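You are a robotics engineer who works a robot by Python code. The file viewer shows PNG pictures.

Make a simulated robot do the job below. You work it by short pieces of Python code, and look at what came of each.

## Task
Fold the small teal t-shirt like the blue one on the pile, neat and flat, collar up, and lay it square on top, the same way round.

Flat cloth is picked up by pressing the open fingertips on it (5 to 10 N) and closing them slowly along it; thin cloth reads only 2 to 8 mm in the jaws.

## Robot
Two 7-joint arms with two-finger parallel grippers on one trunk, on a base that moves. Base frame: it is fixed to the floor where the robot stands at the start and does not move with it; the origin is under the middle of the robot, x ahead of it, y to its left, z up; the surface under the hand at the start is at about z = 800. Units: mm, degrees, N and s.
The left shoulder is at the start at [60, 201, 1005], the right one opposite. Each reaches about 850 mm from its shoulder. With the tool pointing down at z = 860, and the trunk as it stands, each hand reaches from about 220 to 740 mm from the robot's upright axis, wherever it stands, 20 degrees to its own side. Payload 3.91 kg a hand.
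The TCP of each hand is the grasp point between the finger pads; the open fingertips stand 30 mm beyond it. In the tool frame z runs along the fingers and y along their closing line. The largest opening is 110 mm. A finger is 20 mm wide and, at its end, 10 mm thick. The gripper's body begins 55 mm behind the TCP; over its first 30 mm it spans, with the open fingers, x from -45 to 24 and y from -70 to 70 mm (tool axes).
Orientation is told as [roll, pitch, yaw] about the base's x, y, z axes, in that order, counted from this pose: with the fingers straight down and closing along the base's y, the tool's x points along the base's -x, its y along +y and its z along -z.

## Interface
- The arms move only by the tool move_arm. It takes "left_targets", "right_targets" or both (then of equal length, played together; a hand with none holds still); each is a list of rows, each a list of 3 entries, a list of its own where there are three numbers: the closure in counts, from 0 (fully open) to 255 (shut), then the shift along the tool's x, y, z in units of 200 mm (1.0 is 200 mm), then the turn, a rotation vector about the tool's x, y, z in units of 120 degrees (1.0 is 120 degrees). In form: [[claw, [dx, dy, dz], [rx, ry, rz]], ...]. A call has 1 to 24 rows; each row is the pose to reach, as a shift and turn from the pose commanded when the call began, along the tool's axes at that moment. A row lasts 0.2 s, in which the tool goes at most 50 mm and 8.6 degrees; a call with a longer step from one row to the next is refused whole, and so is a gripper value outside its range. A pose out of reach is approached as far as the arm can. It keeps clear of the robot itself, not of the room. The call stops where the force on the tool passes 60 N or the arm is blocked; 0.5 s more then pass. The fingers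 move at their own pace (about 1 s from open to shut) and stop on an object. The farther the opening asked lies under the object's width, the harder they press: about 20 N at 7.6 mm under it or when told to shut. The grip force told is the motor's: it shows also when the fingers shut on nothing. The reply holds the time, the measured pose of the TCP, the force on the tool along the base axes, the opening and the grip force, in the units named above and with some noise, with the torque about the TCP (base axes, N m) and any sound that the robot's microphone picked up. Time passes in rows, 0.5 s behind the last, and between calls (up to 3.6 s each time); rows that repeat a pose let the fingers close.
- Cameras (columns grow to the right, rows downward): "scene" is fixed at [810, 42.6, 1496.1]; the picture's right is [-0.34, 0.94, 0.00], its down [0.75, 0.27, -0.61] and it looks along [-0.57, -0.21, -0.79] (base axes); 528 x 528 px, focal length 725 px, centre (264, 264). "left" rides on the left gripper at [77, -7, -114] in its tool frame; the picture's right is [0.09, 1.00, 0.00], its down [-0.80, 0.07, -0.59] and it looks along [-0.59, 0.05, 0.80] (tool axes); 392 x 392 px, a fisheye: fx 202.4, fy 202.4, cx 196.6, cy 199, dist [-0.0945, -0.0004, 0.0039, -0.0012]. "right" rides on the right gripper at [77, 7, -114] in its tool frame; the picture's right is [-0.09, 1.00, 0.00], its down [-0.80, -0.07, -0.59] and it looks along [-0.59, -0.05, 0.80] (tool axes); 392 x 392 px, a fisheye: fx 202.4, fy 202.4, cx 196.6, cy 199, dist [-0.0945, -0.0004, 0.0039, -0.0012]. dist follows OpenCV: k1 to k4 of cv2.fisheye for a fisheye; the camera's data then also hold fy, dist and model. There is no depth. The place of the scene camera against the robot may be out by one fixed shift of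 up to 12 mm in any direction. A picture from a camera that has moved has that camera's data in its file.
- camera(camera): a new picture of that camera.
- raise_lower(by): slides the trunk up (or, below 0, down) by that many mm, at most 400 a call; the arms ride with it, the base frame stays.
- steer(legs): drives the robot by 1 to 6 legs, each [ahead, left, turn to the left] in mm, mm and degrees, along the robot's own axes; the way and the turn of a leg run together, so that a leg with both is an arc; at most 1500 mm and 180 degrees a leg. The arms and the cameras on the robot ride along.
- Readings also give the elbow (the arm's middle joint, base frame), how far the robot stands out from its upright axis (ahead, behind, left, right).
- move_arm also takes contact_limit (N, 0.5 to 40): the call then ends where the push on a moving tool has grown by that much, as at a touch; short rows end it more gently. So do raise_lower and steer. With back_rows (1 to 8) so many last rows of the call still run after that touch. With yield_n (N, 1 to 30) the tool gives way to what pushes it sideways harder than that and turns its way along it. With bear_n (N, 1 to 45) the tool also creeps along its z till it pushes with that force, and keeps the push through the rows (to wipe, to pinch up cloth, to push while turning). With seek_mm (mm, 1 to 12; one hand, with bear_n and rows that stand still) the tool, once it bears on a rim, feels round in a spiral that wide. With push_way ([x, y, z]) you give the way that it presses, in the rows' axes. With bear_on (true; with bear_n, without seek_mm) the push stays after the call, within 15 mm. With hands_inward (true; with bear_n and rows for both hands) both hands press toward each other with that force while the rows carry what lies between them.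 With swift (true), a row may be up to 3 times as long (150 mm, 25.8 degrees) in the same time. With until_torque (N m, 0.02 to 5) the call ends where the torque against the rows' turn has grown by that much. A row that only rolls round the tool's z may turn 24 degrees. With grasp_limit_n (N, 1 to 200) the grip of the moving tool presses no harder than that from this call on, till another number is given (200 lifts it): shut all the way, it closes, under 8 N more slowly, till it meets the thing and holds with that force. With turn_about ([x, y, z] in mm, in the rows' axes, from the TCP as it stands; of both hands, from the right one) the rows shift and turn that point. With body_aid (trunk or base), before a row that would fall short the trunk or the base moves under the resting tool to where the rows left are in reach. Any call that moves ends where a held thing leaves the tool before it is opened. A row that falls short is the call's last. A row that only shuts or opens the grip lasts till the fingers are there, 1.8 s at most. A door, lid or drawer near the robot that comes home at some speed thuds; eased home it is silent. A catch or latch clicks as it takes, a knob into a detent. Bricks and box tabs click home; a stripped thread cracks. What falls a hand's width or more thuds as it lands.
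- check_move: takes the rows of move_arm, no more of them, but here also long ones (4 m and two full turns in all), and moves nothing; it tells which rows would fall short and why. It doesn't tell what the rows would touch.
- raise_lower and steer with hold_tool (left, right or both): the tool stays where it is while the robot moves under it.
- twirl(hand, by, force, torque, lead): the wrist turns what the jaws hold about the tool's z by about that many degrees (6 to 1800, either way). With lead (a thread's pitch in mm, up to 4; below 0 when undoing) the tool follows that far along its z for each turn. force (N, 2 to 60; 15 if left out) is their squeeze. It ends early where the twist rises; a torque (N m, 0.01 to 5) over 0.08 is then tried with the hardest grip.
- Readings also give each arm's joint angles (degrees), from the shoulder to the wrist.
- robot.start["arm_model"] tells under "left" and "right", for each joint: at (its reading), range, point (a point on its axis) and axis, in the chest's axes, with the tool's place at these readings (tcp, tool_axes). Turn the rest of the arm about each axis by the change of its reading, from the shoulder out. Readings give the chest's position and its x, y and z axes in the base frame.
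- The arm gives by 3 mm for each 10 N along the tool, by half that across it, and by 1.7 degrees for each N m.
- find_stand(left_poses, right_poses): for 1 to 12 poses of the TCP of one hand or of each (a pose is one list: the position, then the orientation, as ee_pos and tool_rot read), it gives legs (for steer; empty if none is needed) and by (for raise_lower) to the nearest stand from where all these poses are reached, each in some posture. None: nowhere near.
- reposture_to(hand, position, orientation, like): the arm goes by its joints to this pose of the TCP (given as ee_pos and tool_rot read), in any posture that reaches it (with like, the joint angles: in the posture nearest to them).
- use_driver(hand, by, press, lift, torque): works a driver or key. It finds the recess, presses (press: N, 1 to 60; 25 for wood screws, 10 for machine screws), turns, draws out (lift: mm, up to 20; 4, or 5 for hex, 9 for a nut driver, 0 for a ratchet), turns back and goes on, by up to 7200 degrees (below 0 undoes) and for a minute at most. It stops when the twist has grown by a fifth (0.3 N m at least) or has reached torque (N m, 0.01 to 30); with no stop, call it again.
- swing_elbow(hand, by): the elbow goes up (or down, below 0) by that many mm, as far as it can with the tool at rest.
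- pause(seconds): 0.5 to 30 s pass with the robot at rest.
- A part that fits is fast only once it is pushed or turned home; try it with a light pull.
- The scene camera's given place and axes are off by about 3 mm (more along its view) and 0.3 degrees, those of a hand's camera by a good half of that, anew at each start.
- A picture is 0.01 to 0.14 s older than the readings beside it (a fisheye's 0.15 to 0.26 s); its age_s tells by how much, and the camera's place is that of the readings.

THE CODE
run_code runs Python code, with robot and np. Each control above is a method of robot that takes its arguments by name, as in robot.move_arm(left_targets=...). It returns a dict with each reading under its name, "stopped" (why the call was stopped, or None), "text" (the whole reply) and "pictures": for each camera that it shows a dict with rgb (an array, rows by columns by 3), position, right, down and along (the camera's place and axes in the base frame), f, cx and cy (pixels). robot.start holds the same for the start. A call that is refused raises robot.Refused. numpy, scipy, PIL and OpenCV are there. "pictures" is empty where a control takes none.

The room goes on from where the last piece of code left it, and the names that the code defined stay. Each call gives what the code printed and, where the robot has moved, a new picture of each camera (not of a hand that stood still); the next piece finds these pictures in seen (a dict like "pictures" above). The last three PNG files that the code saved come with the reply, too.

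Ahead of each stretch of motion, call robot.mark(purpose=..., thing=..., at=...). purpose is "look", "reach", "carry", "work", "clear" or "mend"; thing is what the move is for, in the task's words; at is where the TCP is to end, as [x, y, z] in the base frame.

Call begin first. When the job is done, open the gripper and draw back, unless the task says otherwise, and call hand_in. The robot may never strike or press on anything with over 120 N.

Request:
begin()

```text
The code runs in /workdir/runs/start0.
time: 0.0
left_ee_pos: [443.9, 38.6, 1079.0]
left_tool_rot: [0.1, 0.1, 0.0]
left_wrist_force: [0.0, 0.0, 0.0]
left_ft_torque: [0.0, 0.0, 0.0]
left_finger_gap: 110.0
left_gripper_force: 0.1
left_joint angles: [-35.4, 27.8, -3.6, 79.4, -15.3, 84.0, 35.2]
left_elbow: [189.0, 218.0, 1318.0]
right_ee_pos: [404.9, -247.3, 1122.3]
right_tool_rot: [0.1, 0.0, 0.0]
right_wrist_force: [0.0, 0.0, 0.0]
right_ft_torque: [0.0, 0.0, 0.0]
right_finger_gap: 110.0
right_gripper_force: 0.1
right_joint angles: [-12.9, 6.4, -1.9, 86.7, -19.4, 90.7, 11.4]
right_elbow: [97.0, -309.0, 1324.0]
trunk travel left (down, up): [-449.0, 141.0]
robot x, y, heading: [-0.7, 1.6, 0.0]
stands out: [500.0, 290.0, 300.0, 380.0]
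chest position: [1.6, -0.5, 1005.1]
chest axes: [[1.0, 0.0, -0.0016], [0.0, 1.0, 0.0005], [0.0016, -0.0005, 1.0]]
at 0 s; pictures: scene, right, left
```

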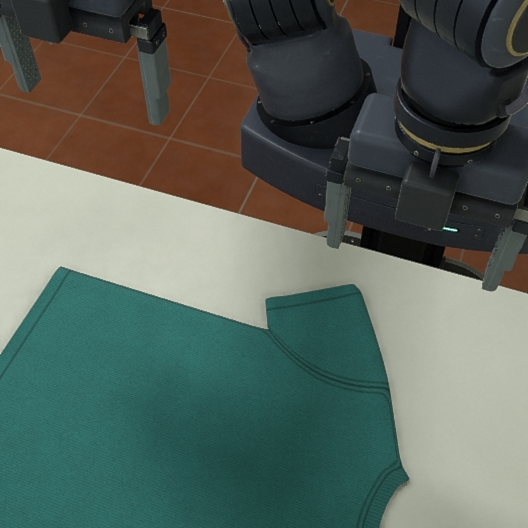

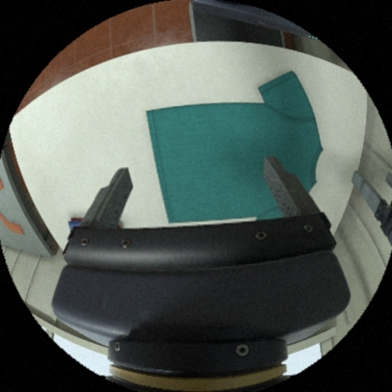

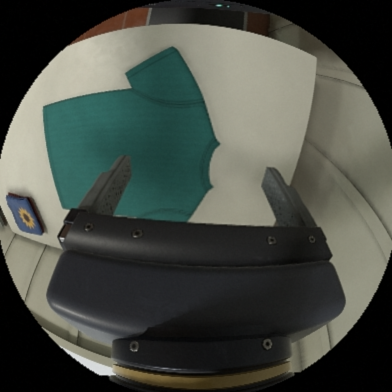

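```python
import numpy as np, cv2
from PIL import Image
print(robot.start.keys())
P=robot.start['pictures']
for k,v in P.items():
    print(k,{a:(b if a!='rgb' else b.shape) for a,b in v.items()})
print(robot.start['arm_model'])
def proj(c,X):
    X=np.asarray(X,float)
    d=X-np.array(c['position'])
    x=d@np.array(c['right']);y=d@np.array(c['down']);z=d@np.array(c['along'])
    if 'dist' in c and c.get('dist') is not None and 'fish' in str(c.get('model','')):
        r=np.hypot(x,y);th=np.arctan2(r,z);k=c['dist']
        td=th*(1+k[0]*th**2+k[1]*th**4+k[2]*th**6+k[3]*th**8)
        s=td/np.maximum(r,1e-9)
        u=c['cx']+c['f']*x*s;v=c['cy']+c.get('fy',c['f'])*y*s
        bad=th>1.5
        u=np.where(bad,-1,u);v=np.where(bad,-1,v)
    else:
        u=c['cx']+c['f']*x/z;v=c['cy']+c['f']*y/z
    return np.stack([u,v],-1)
def ray(c,u,v):
    x=(u-c['cx'])/c['f'];y=(v-c['cy'])/c.get('fy',c['f'])
    if 'fish' in str(c.get('model','')):
        td=np.hypot(x,y);k=c['dist'];th=td
        for i in range(30):
            th=td/(1+k[0]*th**2+k[1]*th**4+k[2]*th**6+k[3]*th**8)
        s=np.sin(th)/max(td,1e-9)
        d=x*s*np.array(c['right'])+y*s*np.array(c['down'])+np.cos(th)*np.array(c['along'])
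    else:
        d=x*np.array(c['right'])+y*np.array(c['down'])+np.array(c['along'])
    return d/np.linalg.norm(d)
def back(c,u,v,z=800):
    d=ray(c,u,v);p=np.array(c['position']);return p+d*(z-p[2])/d[2]
def ortho(c,xr=(200,1000),yr=(-900,400),z=800,s=1.0,grid=100):
    # picture: up = +x, left = +y
    xs=np.arange(xr[1],xr[0],-1/s);ys=np.arange(yr[1],yr[0],-1/s)
    Y,X=np.meshgrid(ys,xs)
    uv=proj(c,np.stack([X,Y,np.full_like(X,z)],-1)).astype(np.float32)
    im=cv2.remap(np.ascontiguousarray(c['rgb']),uv[...,0],uv[...,1],cv2.INTER_CUBIC)
    if grid:
        im=im.copy()
        for x in range(int(np.ceil(xr[0]/grid))*grid,int(xr[1])+1,grid):
            r=int((xr[1]-x)*s);ov=im.copy();cv2.line(ov,(0,r),(im.shape[1],r),(255,255,0),1);im=cv2.addWeighted(ov,.35,im,.65,0);cv2.putText(im,str(x),(2,r-2),0,.4,(255,0,0),1)
        for y in range(int(np.ceil(yr[0]/grid))*grid,int(yr[1])+1,grid):
            r=int((yr[1]-y)*s);ov=im.copy();cv2.line(ov,(r,0),(r,im.shape[0]),(255,255,0),1);im=cv2.addWeighted(ov,.35,im,.65,0);cv2.putText(im,str(y),(r+2,12),0,.4,(255,0,0),1)
    return im
def save(im,n): Image.fromarray(im).save(n)
save(ortho(P['left'],(150,1150),(-1000,500),s=.8),'ol.png')
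save(ortho(P['right'],(150,1150),(-1000,500),s=.8),'or.png')
save(ortho(P['scene'],(150,1150),(-1000,500),s=.8),'os.png')
```

```text
dict_keys(['stopped', 'text', 'time', 'left_ee_pos', 'left_tool_rot', 'left_wrist_force', 'left_ft_torque', 'left_finger_gap', 'left_gripper_force', 'left_joint angles', 'left_elbow', 'right_ee_pos', 'right_tool_rot', 'right_wrist_force', 'right_ft_torque', 'right_finger_gap', 'right_gripper_force', 'right_joint angles', 'right_elbow', 'trunk travel left (down, up)', 'robot x, y, heading', 'stands out', 'chest position', 'chest axes', 'pictures', 'arm_model'])
scene {'position': array([ 810. ,   42.6, 1496.1]), 'right': array([-0.3441,  0.9389,  0.    ]), 'down': array([ 0.7454,  0.2731, -0.6081]), 'along': array([-0.5709, -0.2092, -0.7939]), 'f': 725.3, 'cx': 264.0, 'cy': 264.0, 'age_s': 0.119, 'rgb': (528, 528, 3)}
right {'position': array([ 328. , -240.9, 1237.4]), 'right': array([0.0886, 0.9961, 0.0028]), 'down': array([ 0.8011, -0.0729,  0.5941]), 'along': array([ 0.592 , -0.0504, -0.8044]), 'f': 202.4, 'cx': 196.6, 'cy': 199.0, 'fy': 202.4, 'dist': array([-0.0945, -0.0004,  0.0039, -0.0012]), 'model': 'fisheye', 'age_s': 0.171, 'rgb': (392, 392, 3)}
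left {'position': array([ 366.7,   31.6, 1194.3]), 'right': array([-0.0863,  0.9963,  0.0025]), 'down': array([0.8023, 0.068 , 0.5931]), 'along': array([ 0.5908,  0.0531, -0.8051]), 'f': 202.4, 'cx': 196.6, 'cy': 199.0, 'fy': 202.4, 'dist': array([-0.0945, -0.0004,  0.0039, -0.0012]), 'model': 'fisheye', 'age_s': 0.171, 'rgb': (392, 392, 3)}
{'left': {'at': [-35.44, 27.83, -3.6, 79.38, -15.32, 83.98, 35.18], 'range': [[-129.0, 129.0], [-84.0, 118.0], [-147.0, 147.0], [2.0, 152.0], [-164.0, 164.0], [-115.0, 115.0], [-172.0, 172.0]], 'point': [[58.7, 146.7, -150.9], [58.4, 201.9, 0.2], [96.8, 206.9, 93.9], [186.5, 218.6, 312.6], [267.6, 161.4, 302.3], [440.1, 39.7, 280.4], [440.2, 39.7, 210.4]], 'axis': [[-0.0015, 0.3434, 0.9392], [0.5803, 0.7652, -0.2789], [-0.3789, -0.0494, -0.9241], [0.5339, 0.804, -0.2619], [-0.8128, 0.5734, 0.1031], [0.5765, 0.8171, 0.001], [-0.0019, 0.0001, 1.0]], 'slides': [False, False, False, False, False, False, False], 'tcp': [440.5, 39.7, 75.4], 'tool_axes': [[-1.0, 0.0005, -0.0019], [0.0005, 1.0, -0.0001], [0.0019, -0.0001, -1.0]]}, 'right': {'at': [-12.93, 6.44, -1.92, 86.68, -19.42, 90.7, 11.39], 'range': [[-129.0, 129.0], [-84.0, 118.0], [-147.0, 147.0], [2.0, 152.0], [-164.0, 164.0], [-115.0, 115.0], [-172.0, 172.0]], 'point': [[58.7, -145.8, -150.8], [58.4, -200.9, 0.4], [69.4, -233.0, 96.0], [94.9, -307.9, 319.0], [192.7, -288.2, 320.5], [400.7, -246.2, 323.9], [400.9, -246.2, 253.9]], 'axis': [[0.0015, 0.3424, -0.9396], [-0.2243, 0.9157, 0.3334], [0.1078, -0.3167, 0.9424], [-0.1917, 0.9235, 0.3323], [0.9801, 0.1977, 0.0158], [-0.1978, 0.9803, -0.0003], [0.0035, 0.0004, -1.0]], 'slides': [False, False, False, False, False, False, False], 'tcp': [401.4, -246.1, 118.9], 'tool_axes': [[-1.0, -0.0004, -0.0035], [-0.0004, 1.0, 0.0004], [0.0035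, 0.0004, -1.0]]}}
at 0 s; pictures: ol.png, or.png, os.png
```

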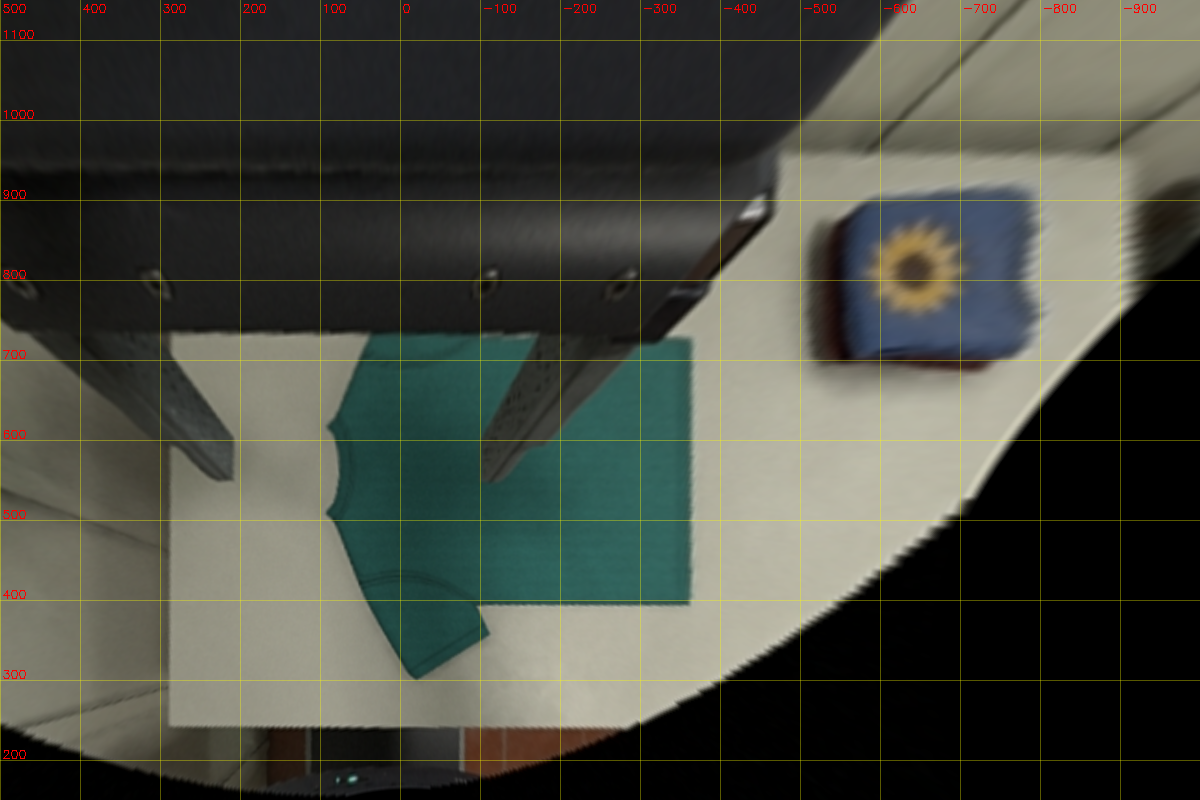

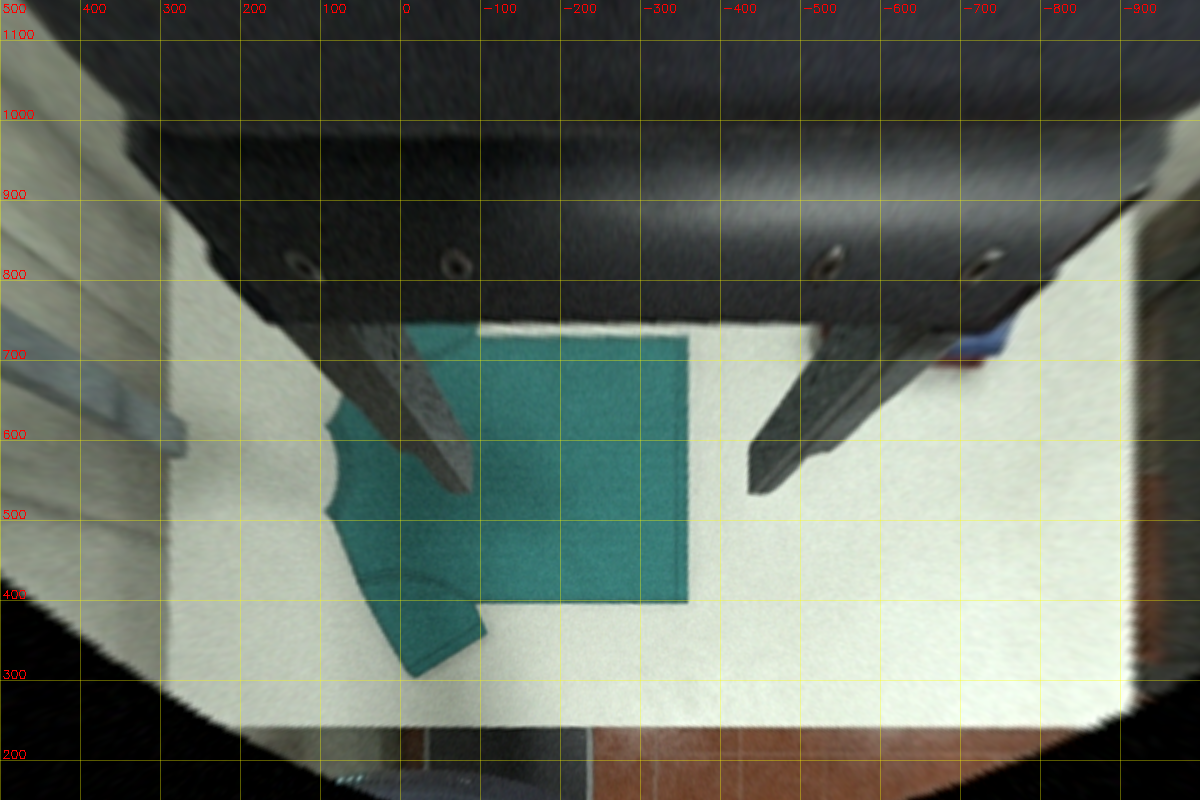

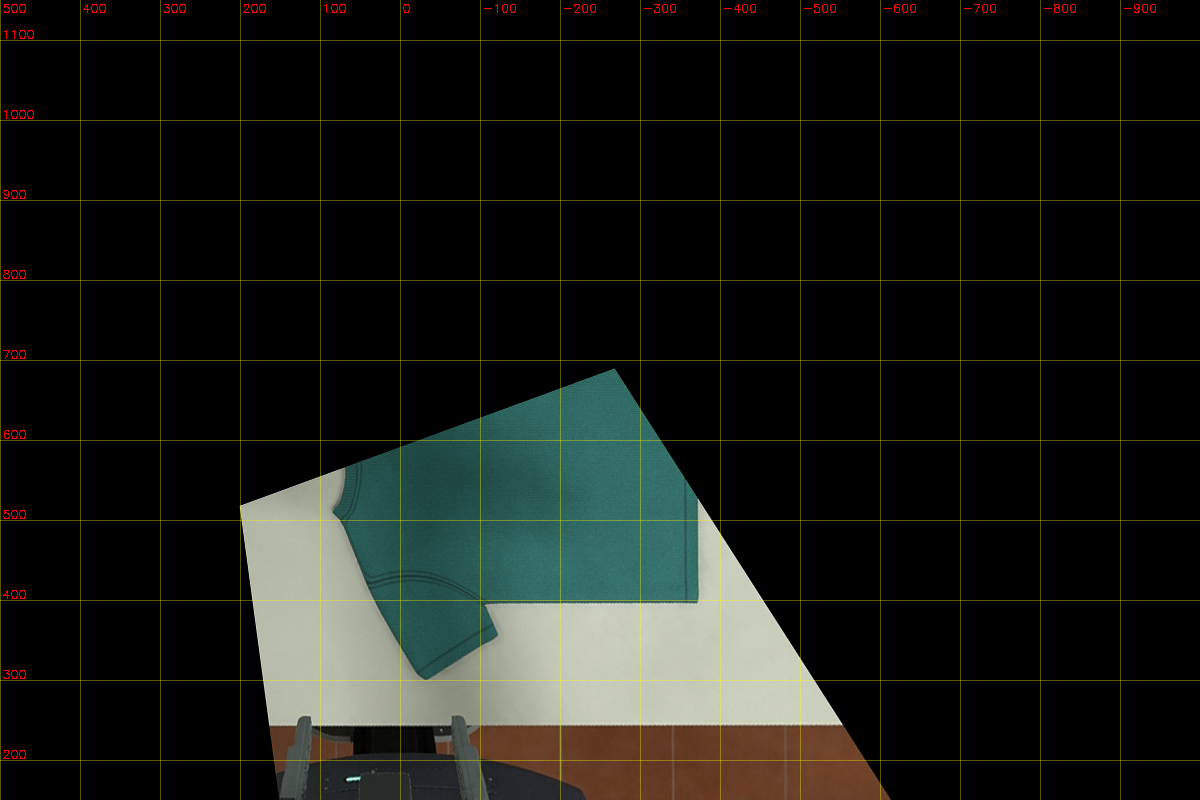

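```python
def cam(name,n=1):
    cs=[robot.camera(camera=name)['pictures'][name] for i in range(n)]
    c=dict(cs[-1]); c['rgb']=np.mean([x['rgb'].astype(float) for x in cs],0).round().astype(np.uint8)
    return c
L0=cam('left',6);R0=cam('right',6);S0=cam('scene',3)
def crop(c,u0,v0,u1,v1,s):
    return cv2.resize(c['rgb'][v0:v1,u0:u1],None,fx=s,fy=s,interpolation=cv2.INTER_CUBIC)
save(np.hstack([crop(L0,0,175,70,255,9),crop(R0,50,180,120,260,9)]),'a.png')
save(crop(S0,0,0,528,528,2),'b.png')
save(crop(R0,0,0,392,392,3),'c.png')
```

```text
at 0 s; pictures: a.png, b.png, c.png
```

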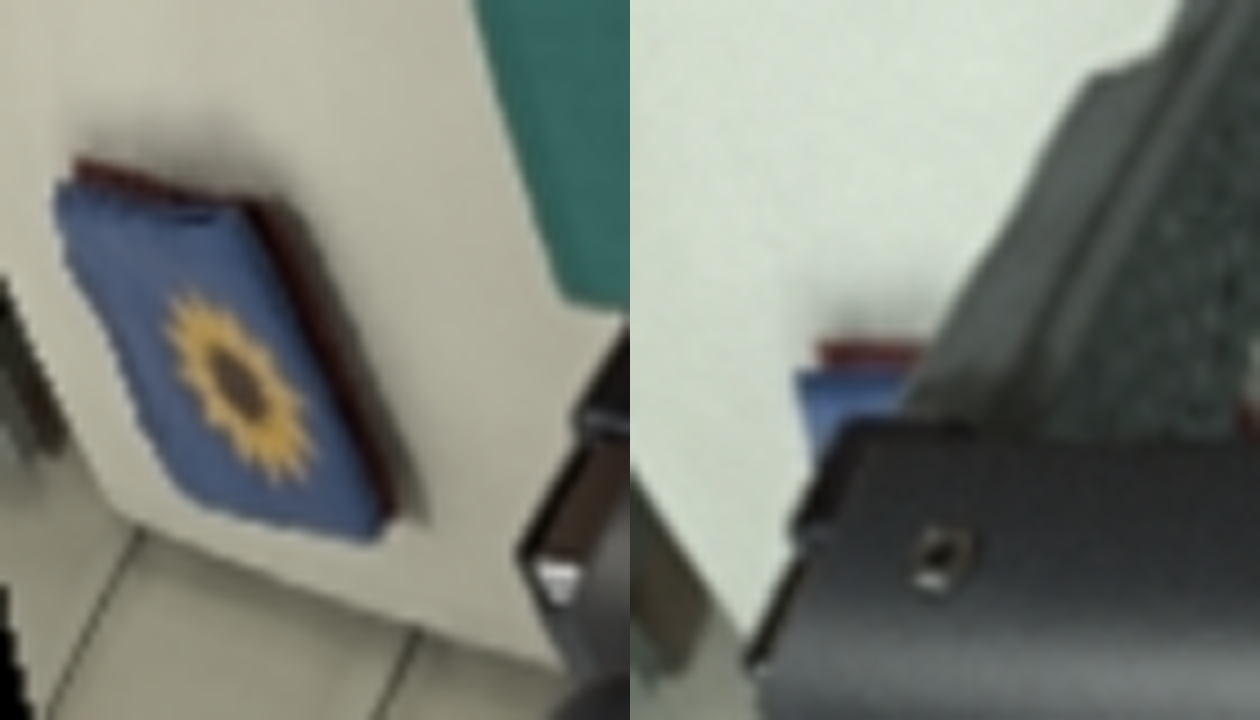

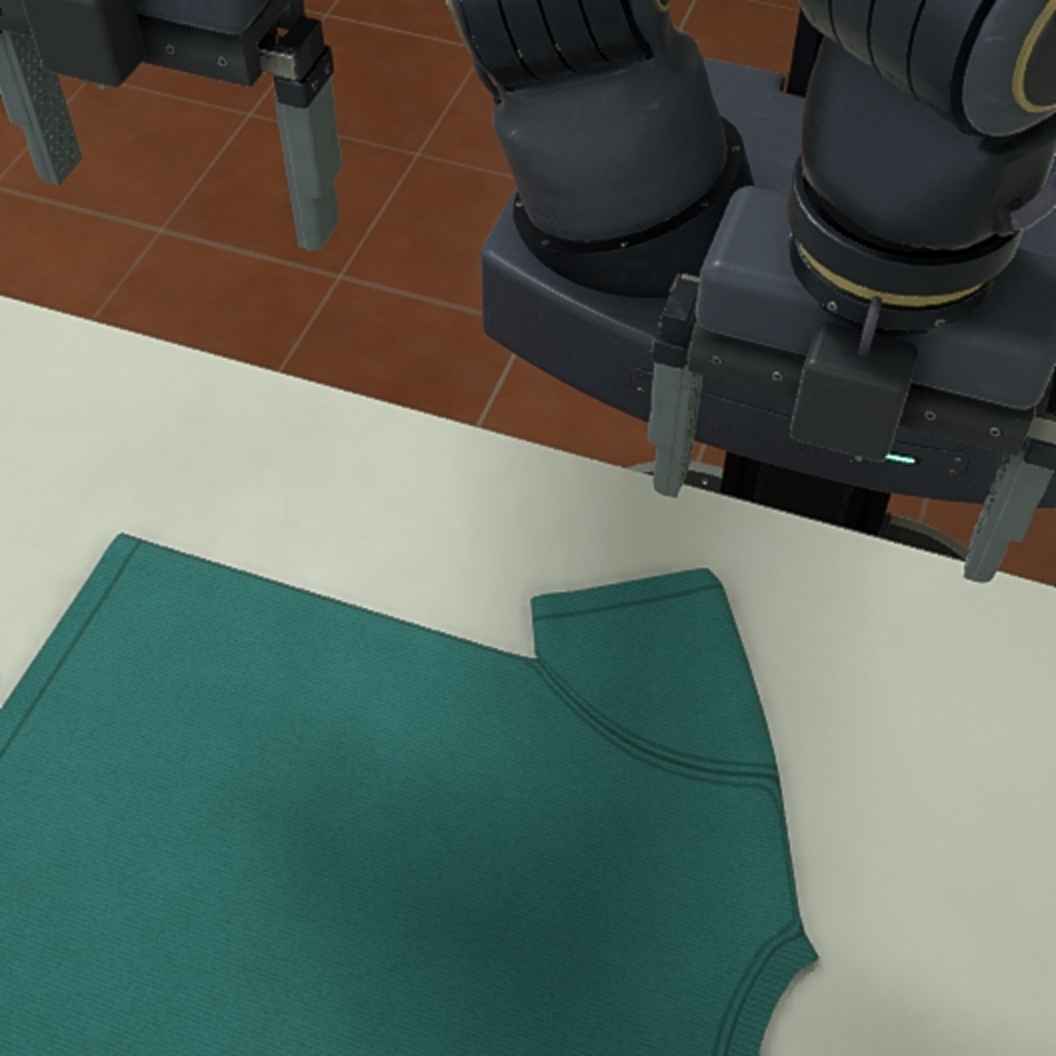

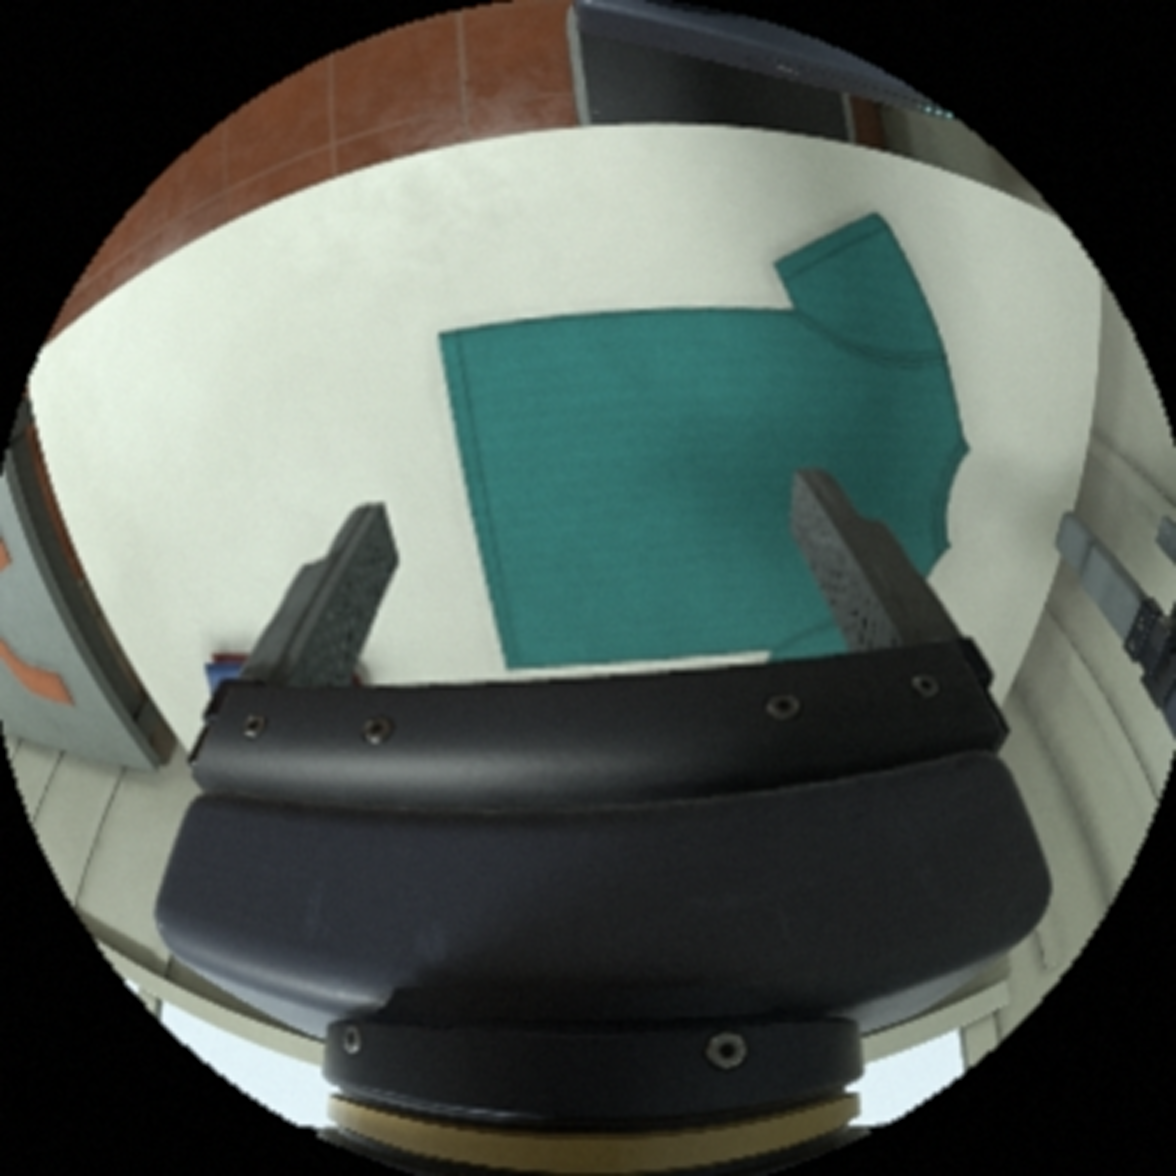

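```python
def tri(*obs):
    A=np.zeros((3,3));b=np.zeros(3)
    for c,u,v in obs:
        d=ray(c,u,v);M=np.eye(3)-np.outer(d,d);A+=M;b+=M@np.array(c['position'])
    X=np.linalg.solve(A,b)
    return X.round(1),[np.round(proj(c,X)-[u,v],1) for c,u,v in obs]
print('blue corner',tri((L0,57/9-.5,175+185/9-.5),(R0,50+168/9-.5,180+372/9-.5)))
print('red corner',tri((L0,75/9-.5,175+158/9-.5),(R0,50+190/9-.5,180+342/9-.5)))
save(np.hstack([ortho(L0,(600,1000),(-850,-400),z=z,s=1.4,grid=50) for z in (830,845)]),'a.png')
save(ortho(L0,(250,780),(-420,150),z=802,s=2,grid=50),'b.png')
save(ortho(R0,(250,780),(-420,150),z=802,s=2,grid=50),'c.png')
for nm,l,r in [('near',[[330,-20,830,0,0,90]],[[415,-335,830,0,0,90]]),('far',[[790,-20,830,0,0,0]],[[710,-335,830,0,0,0]]),('farb',[[750,-20,830,0,0,0]],[[710,-335,830,0,0,0]]),
   ('pile',[[780,-520,880,0,0,0]],[[780,-720,880,0,0,0]])]:
    try: print(nm,robot.find_stand(left_poses=l,right_poses=r))
    except Exception as e: print(nm,e)
```

```text
blue corner (array([ 685.5, -719.6,  823.3]), [array([-0. ,  0.2]), array([-0. , -0.2])])
red corner (array([ 681.4, -712.5,  808.9]), [array([-0. ,  0.4]), array([-0. , -0.5])])
near {'stopped': None, 'text': 'legs: []\nby: 0.0', 'legs': [], 'by': 0.0, 'pictures': {}}
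far {'stopped': None, 'text': 'legs: [[225.0, -150.0, 0.0]]\nby: 100.0', 'legs': [[225.0, -150.0, 0.0]], 'by': 100.0, 'pictures': {}}
farb {'stopped': None, 'text': 'legs: [[225.0, -150.0, 0.0]]\nby: 100.0', 'legs': [[225.0, -150.0, 0.0]], 'by': 100.0, 'pictures': {}}
pile {'stopped': None, 'text': 'legs: [[300.0, -450.0, 0.0]]\nby: 100.0', 'legs': [[300.0, -450.0, 0.0]], 'by': 100.0, 'pictures': {}}
at 0 s; pictures: scene, a.png, b.png, c.png
```

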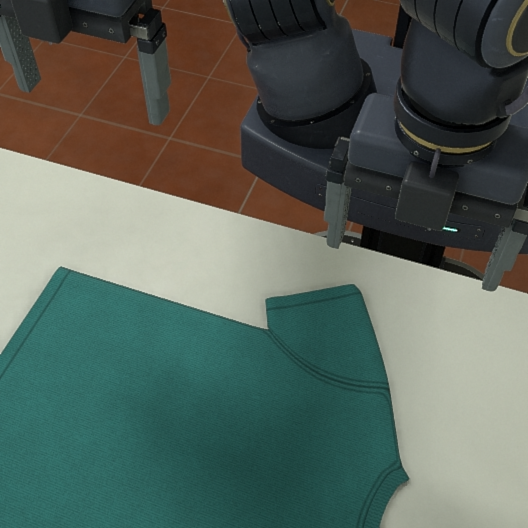

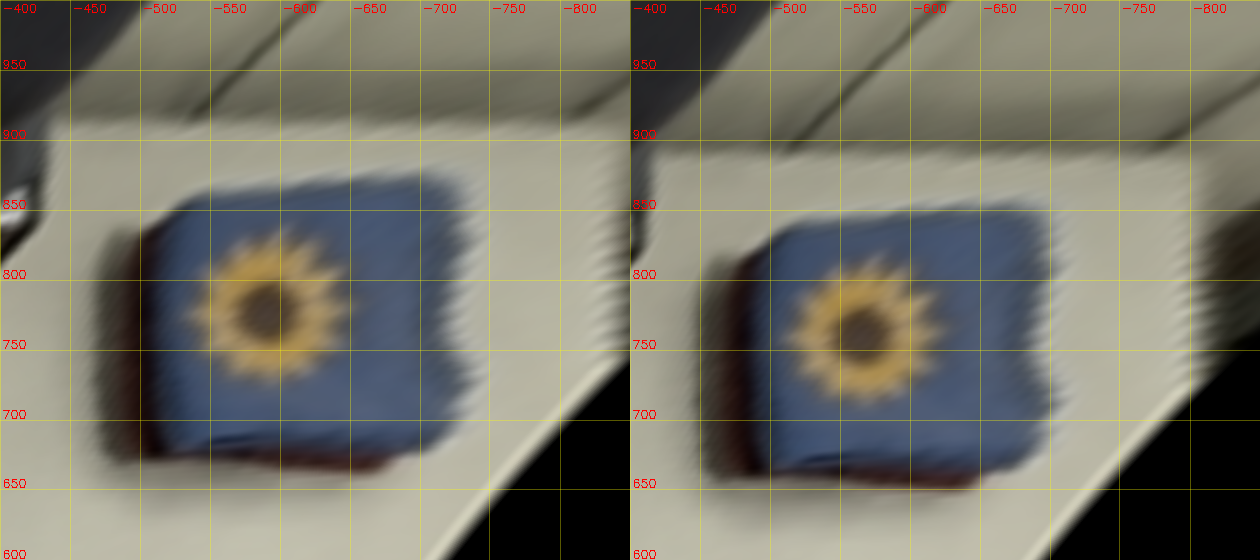

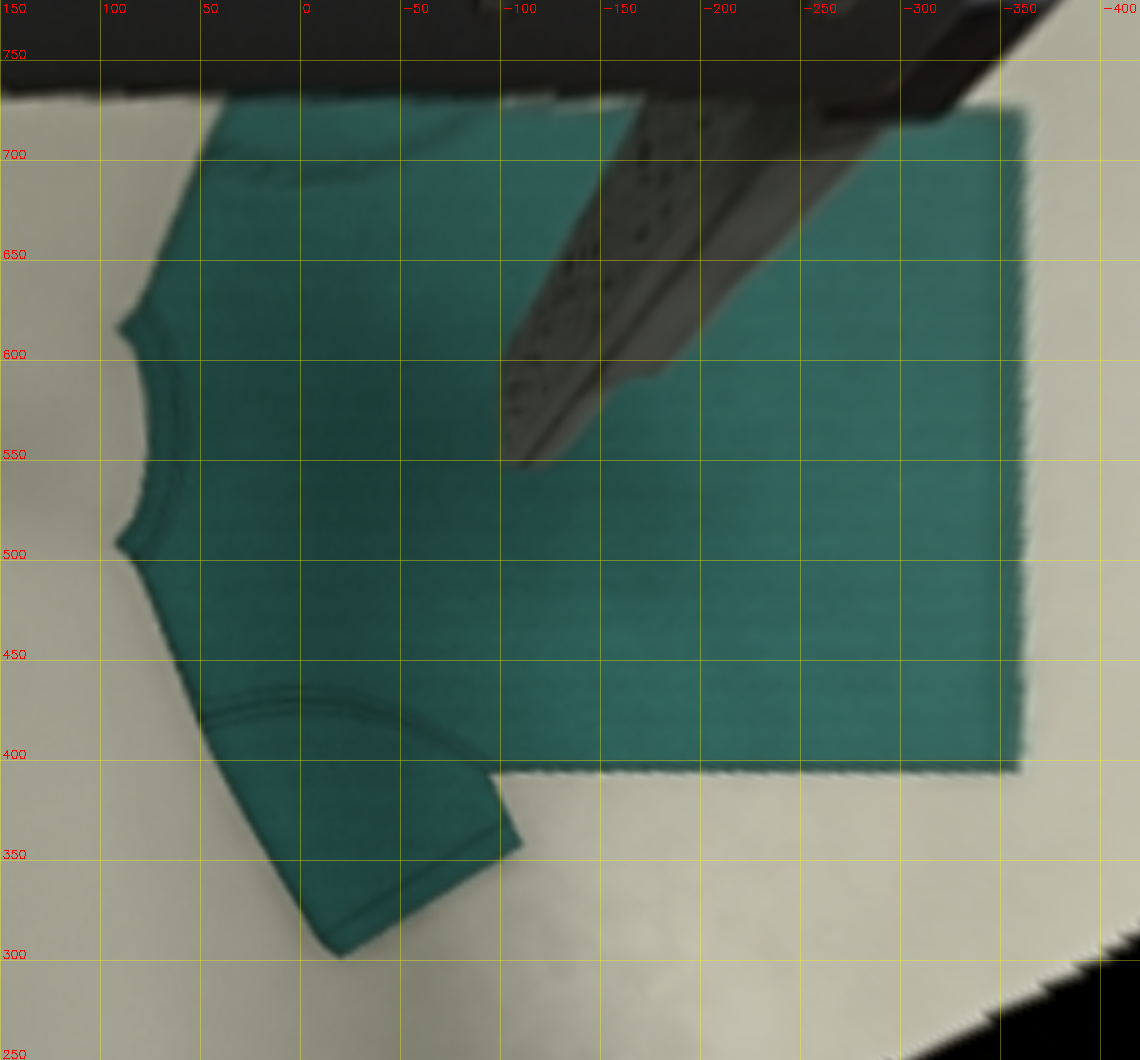

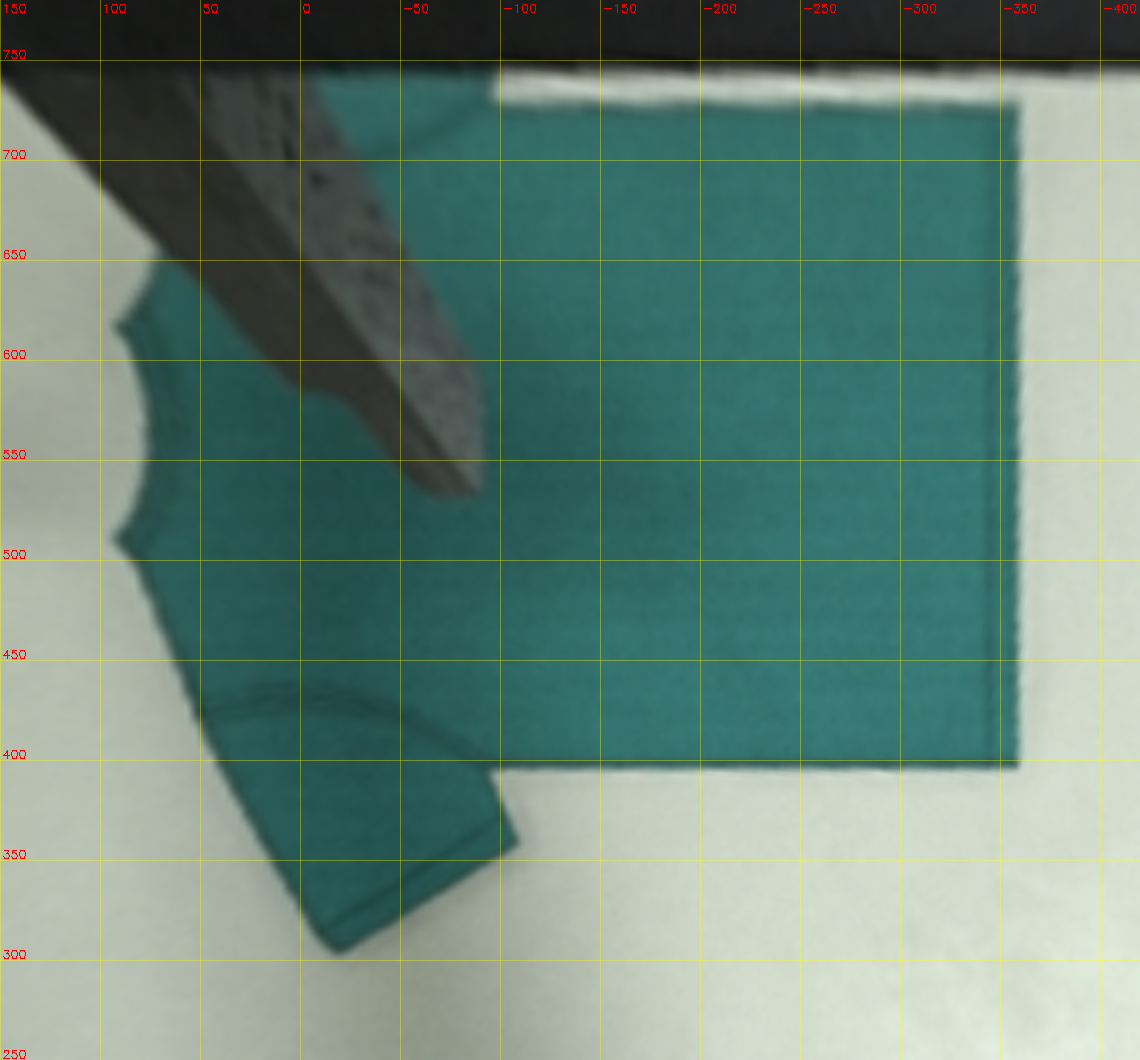

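```python
from scipy.spatial.transform import Rotation as Rot, Slerp
RB=np.diag([-1.,1,-1])
def Rrpy(r,p,y): return Rot.from_euler('xyz',[r,p,y],degrees=True).as_matrix()@RB
def rpy(R): return Rot.from_matrix(R@RB.T).as_euler('xyz',degrees=True)
def Rax(ax,deg):
    ax=np.array(ax,float);return Rot.from_rotvec(ax/np.linalg.norm(ax)*np.radians(deg)).as_matrix()
AM=robot.start['arm_model']
def fk(h,q,chest=(0,0,1005),head=0):
    m=AM[h];R=np.eye(3);t=np.zeros(3);pts=[];axs=[]
    for i in range(7):
        p=np.array(m['point'][i]);a=np.array(m['axis'][i])
        pts.append(R@p+t);axs.append(R@a)
        Ri=Rax(a,q[i]-m['at'][i]);t=R@(p-Ri@p)+t;R=R@Ri
    H=Rax([0,0,1],head);c=np.array(chest,float)
    return H@(R@np.array(m['tcp'])+t)+c,H@R@np.array(m['tool_axes']).T,np.array(pts)@H.T+c,np.array(axs)@H.T
def ik(h,p,R,q0,chest,head=0,it=80):
    q=np.array(q0,float);rg=np.array(AM[h]['range'])
    for i in range(it):
        pp,RR,pts,axs=fk(h,q,chest,head)
        e=np.r_[(np.array(p)-pp)/300,Rot.from_matrix(R@RR.T).as_rotvec()]
        if np.linalg.norm(e)<1e-4:break
        J=np.vstack([np.cross(axs,pp-pts).T/300,axs.T])
        dq=J.T@np.linalg.solve(J@J.T+1e-3*np.eye(6),e)
        dq*=min(1,.2/np.abs(dq).max())
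        q=np.clip(q+np.degrees(dq),rg[:,0]+2,rg[:,1]-2)
    return q,np.linalg.norm(e[:3])*300,np.degrees(np.linalg.norm(e[3:]))
for x in (700,760,800,850,900,950,1000,1100):
    r=robot.find_stand(left_poses=[[x,-20,830,0,0,0]],right_poses=[[x,-335,830,0,0,0]])
    print(x,r['text'].replace('\n',' '))
# platform corner: top and bottom in scene picture
print(tri((S0,450,229.5),(R0,312,37)))
for u,v in [(242,130),(243,166),(320,208),(400,236),(470,250)]:
    d=ray(S0,u,v);p=S0['position'];print((u,v),[(p+d*(x-p[0])/d[0]).round(0) for x in (130,150,180)])
save(crop(L0,100,0,300,60,6),'a.png');save(crop(R0,160,0,360,70,6),'b.png')
```

```text
700 legs: [[150.0, -75.0, 0.0]] by: 100.0
760 legs: [[225.0, -150.0, 0.0]] by: 100.0
800 legs: [[225.0, -150.0, 0.0]] by: 100.0
850 legs: [[300.0, -150.0, 0.0]] by: 100.0
900 legs: [[300.0, -150.0, 0.0]] by: 100.0
950 legs: [[300.0, -150.0, 0.0]] by: 100.0
1000 legs: None by: None
1100 legs: None by: None
(array([178.6,  59.8, 801.6]), [array([ 0.4, -0.3]), array([-0.1,  0.1])])
(242, 130) [array([ 130., -238.,  832.]), array([ 150., -230.,  852.]), array([ 180., -217.,  881.])]
(243, 166) [array([ 130., -238.,  765.]), array([ 150., -230.,  786.]), array([ 180., -218.,  818.])]
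(320, 208) [array([ 130., -121.,  721.]), array([ 150., -116.,  743.]), array([ 180., -109.,  778.])]
(400, 236) [array([130.,  -2., 707.]), array([150.,  -1., 731.]), array([180.,   1., 765.])]
(470, 250) [array([130.,  95., 717.]), array([150.,  93., 740.]), array([180.,  91., 775.])]
at 0 s; pictures: scene, a.png, b.png
```

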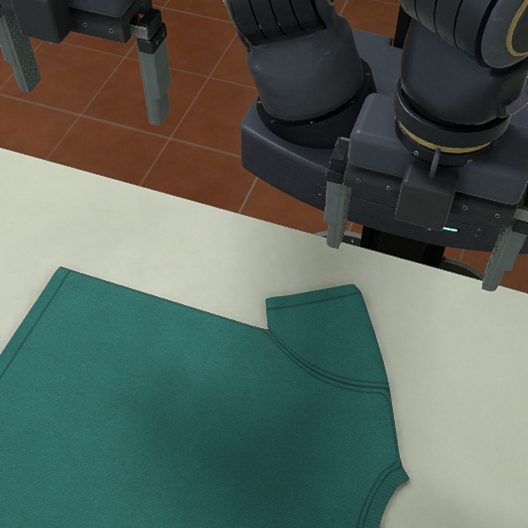

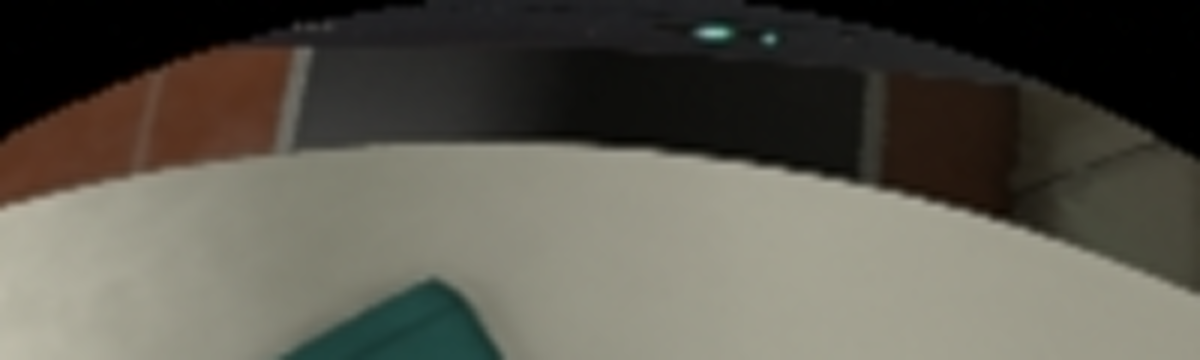

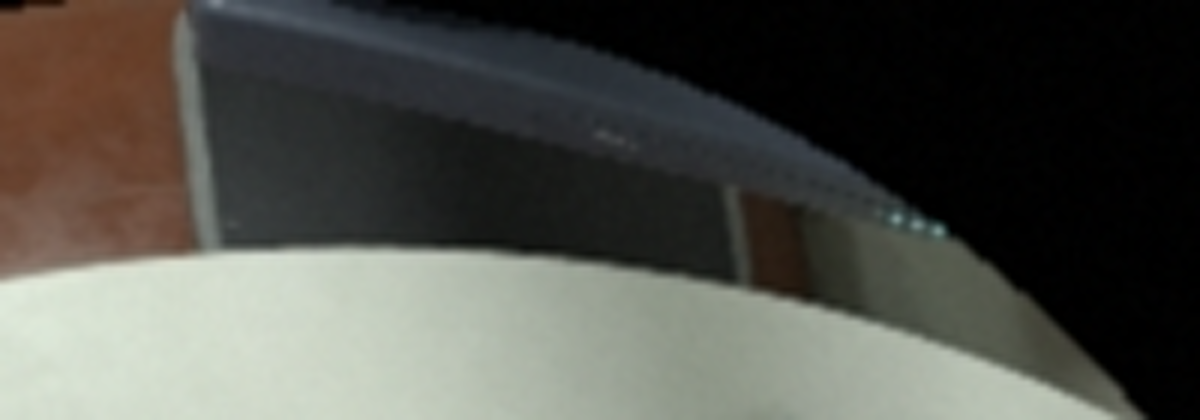

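```python
def unit(v): v=np.array(v,float);return v/np.linalg.norm(v)
def tipR(yaw,tilt=0,toward=(1,0,0)):
    # hand with given yaw, whose wrist leans by tilt toward a horizontal direction
    ax=np.cross([0,0,1],unit(toward))
    return Rax(ax,tilt)@Rrpy(0,0,yaw)
def tcp(tip,R): return np.array(tip,float)-30*R[:,2]
for ch in [(32,-190,1005),(32,-190,1080)]:
  for h,ps in [('left',[((341,-45,800),tipR(-58)),((467,-38,900),tipR(-90,10)),((580,-38,808),tipR(-122,30,(.849,-.528,0))),((610,-55,860),tipR(-122,30,(.849,-.528,0)))]),
             ('right',[((416,-345,800),tipR(90)),((503,-345,808),tipR(90,35)),((540,-345,860),tipR(90,35))])]:
    q=AM[h]['at']
    for t,R in ps:
        q,e,a=ik(h,tcp(t,R),R,q,ch,it=200)
        pts=fk(h,q,ch)[2]
        print(h,t,q.round(0),round(e,1),round(a,1),'elb',pts[3].round(0),'reach',np.linalg.norm(pts[5]-pts[1]).round(0))
print(robot.find_stand(left_poses=[[780,-600,880,0,0,0]],right_poses=[[780,-900,880,0,0,0]])['text'])
print(robot.find_stand(left_poses=[[860,-720,870,0,0,0]])['text'])
print(robot.find_stand(left_poses=[[860,-900,870,0,0,0]])['text'])
```

```text
left (341, -45, 800) [-19.  27.  -5. 133. -36.  30. -11.] 0.0 0.0 elb [ 235.   70. 1305.] reach 259.0
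left (467, -38, 900) [ -4.  32.  11.  95. -24.  70. -63.] 0.0 0.0 elb [ 269.   97. 1279.] reach 439.0
left (580, -38, 808) [ -7.  72.  10.  45. -36. 100. -99.] 0.0 0.0 elb [ 409.   13. 1118.] reach 600.0
left (610, -55, 860) [ -11.   78.    8.   24.  -35.  113. -106.] 0.1 0.0 elb [ 414.  -23. 1096.] reach 635.0
right (416, -345, 800) [ -8.  32.   2. 119. -36.  38. -50.] 0.0 0.0 elb [ 269. -466. 1282.] reach 330.0
right (503, -345, 808) [ -1.  62.   7.  65. -19.  93. -72.] 0.0 0.0 elb [ 387. -443. 1158.] reach 549.0
right (540, -345, 860) [ -3.  63.   8.  50. -18. 105. -74.] 0.0 0.0 elb [ 392. -430. 1153.] reach 588.0
left (341, -45, 800) [-23.  44. -16. 133. -48.  12.   0.] 0.0 0.0 elb [ 307.   10. 1340.] reach 261.0
left (467, -38, 900) [  3.  40.  17.  99. -33.  61. -57.] 0.0 0.0 elb [ 308.  113. 1318.] reach 423.0
left (580, -38, 808) [ -3.  80.  15.  44. -42.  95. -97.] 0.0 0.0 elb [ 423.   19. 1142.] reach 604.0
left (610, -55, 860) [  -7.   83.   15.   26.  -42.  107. -102.] 0.0 0.0 elb [ 423.  -14. 1133.] reach 633.0
right (416, -345, 800) [ -8.  45.  -4. 119. -44.  25. -43.] 0.0 0.0 elb [ 326. -442. 1317.] reach 332.0
right (503, -345, 808) [  3.  70.  10.  63. -24.  87. -71.] 0.0 0.0 elb [ 407. -449. 1183.] reach 555.0
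right (540, -345, 860) [  1.  70.  11.  51. -23.  98. -73.] 0.0 0.0 elb [ 408. -436. 1186.] reach 587.0
legs: [[300.0, -525.0, 0.0]]
by: 100.0
legs: [[300.0, -525.0, 0.0], [0.0, 0.0, -15.0]]
by: 100.0
legs: None
by: None
at 0 s; pictures: scene
```

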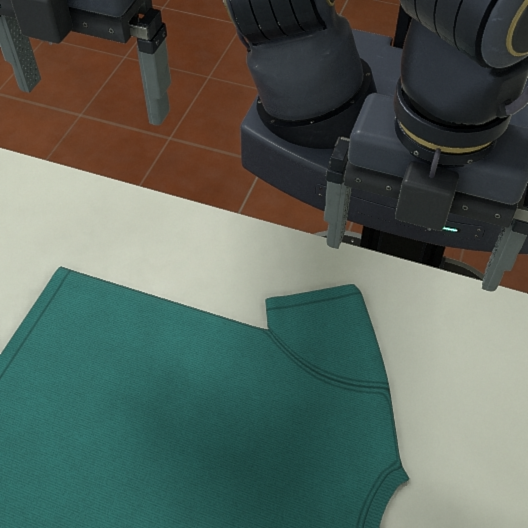

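```python
robot.mark(purpose="reach",thing="near side of the teal t-shirt",at=[472,-151,1079])
r=robot.steer(legs=[[28,-190,0]])
print(r['text'])
L1=cam('left',6);R1=cam('right',6)
save(np.hstack([ortho(L1,(600,1000),(-850,-400),z=z,s=1.4,grid=50) for z in (825,835)]),'a.png')
```

```text
time: 1.9
left_ee_pos: [471.0, -152.5, 1079.3]
left_tool_rot: [0.1, 0.1, -0.1]
left_wrist_force: [0.1, -0.1, -0.2]
left_ft_torque: [0.02, 0.01, 0.0]
left_finger_gap: 110.0
left_gripper_force: 0.1
left_joint angles: [-35.5, 27.9, -3.6, 79.3, -15.3, 84.1, 35.2]
left_elbow: [216.0, 27.0, 1317.0]
right_ee_pos: [431.7, -438.4, 1122.4]
right_tool_rot: [0.1, 0.1, -0.1]
right_wrist_force: [-0.2, 0.0, 0.0]
right_ft_torque: [0.0, -0.03, 0.0]
right_finger_gap: 110.0
right_gripper_force: 0.1
right_joint angles: [-12.9, 6.5, -1.9, 86.6, -19.4, 90.8, 11.4]
right_elbow: [124.0, -499.0, 1324.0]
trunk travel left (down, up): [-449.0, 141.0]
robot x, y, heading: [24.3, -191.5, -0.2]
stands out: [500.0, 290.0, 300.0, 380.0]
chest position: [28.8, -190.8, 1005.1]
chest axes: [[1.0, -0.0017, -0.0017], [0.0017, 1.0, 0.0007], [0.0017, -0.0008, 1.0]]
at 2 s; pictures: scene, right, left, a.png
```

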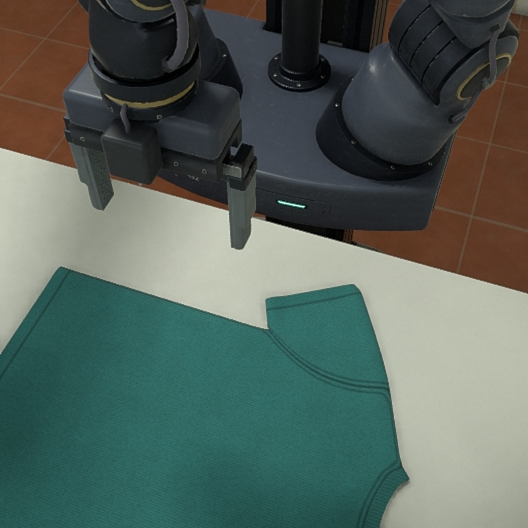

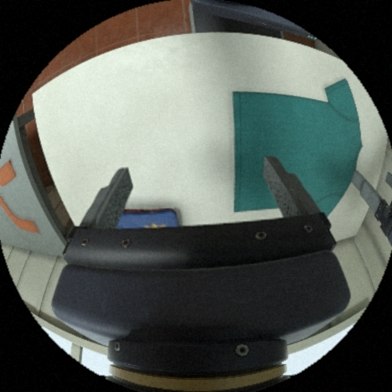

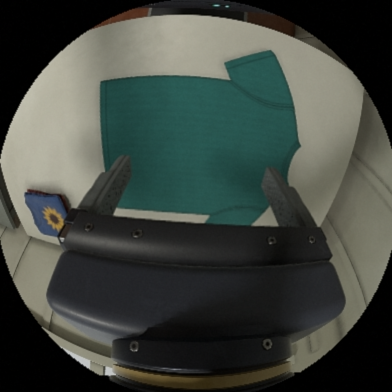

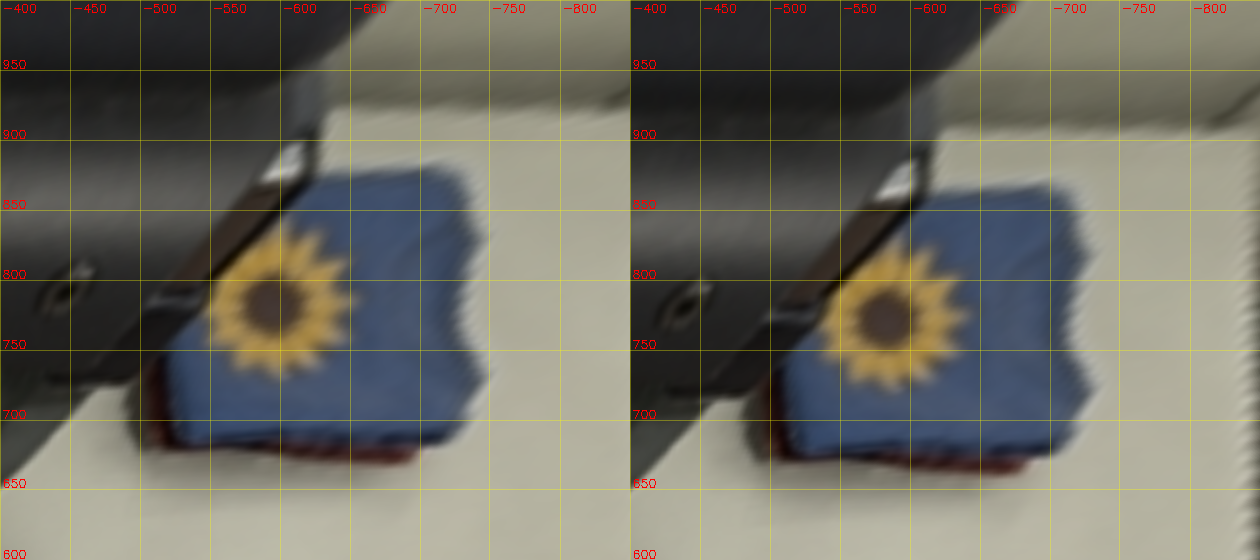

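```python
# sunflower centre in both left pictures
a=proj(L0,[776,-591,830]);b=proj(L1,[781,-596,825]);print(tri((L0,*a),(L1,*b)))
save(np.hstack([ortho(c,(620,920),(-780,-460),z=826,s=2,grid=50) for c in (L1,R1)]),'a.png')
save(ortho(L1,(250,900),(-420,150),z=802,s=1.6,grid=50),'b.png')
save(np.hstack([crop(L1,15,180,85,245,9),crop(R1,110,185,190,250,9)]),'c.png')
```

```text
(array([ 774.2, -588.3,  831.5]), [array([ 0., -0.]), array([0., 0.])])
at 2 s; pictures: a.png, b.png, c.png
```

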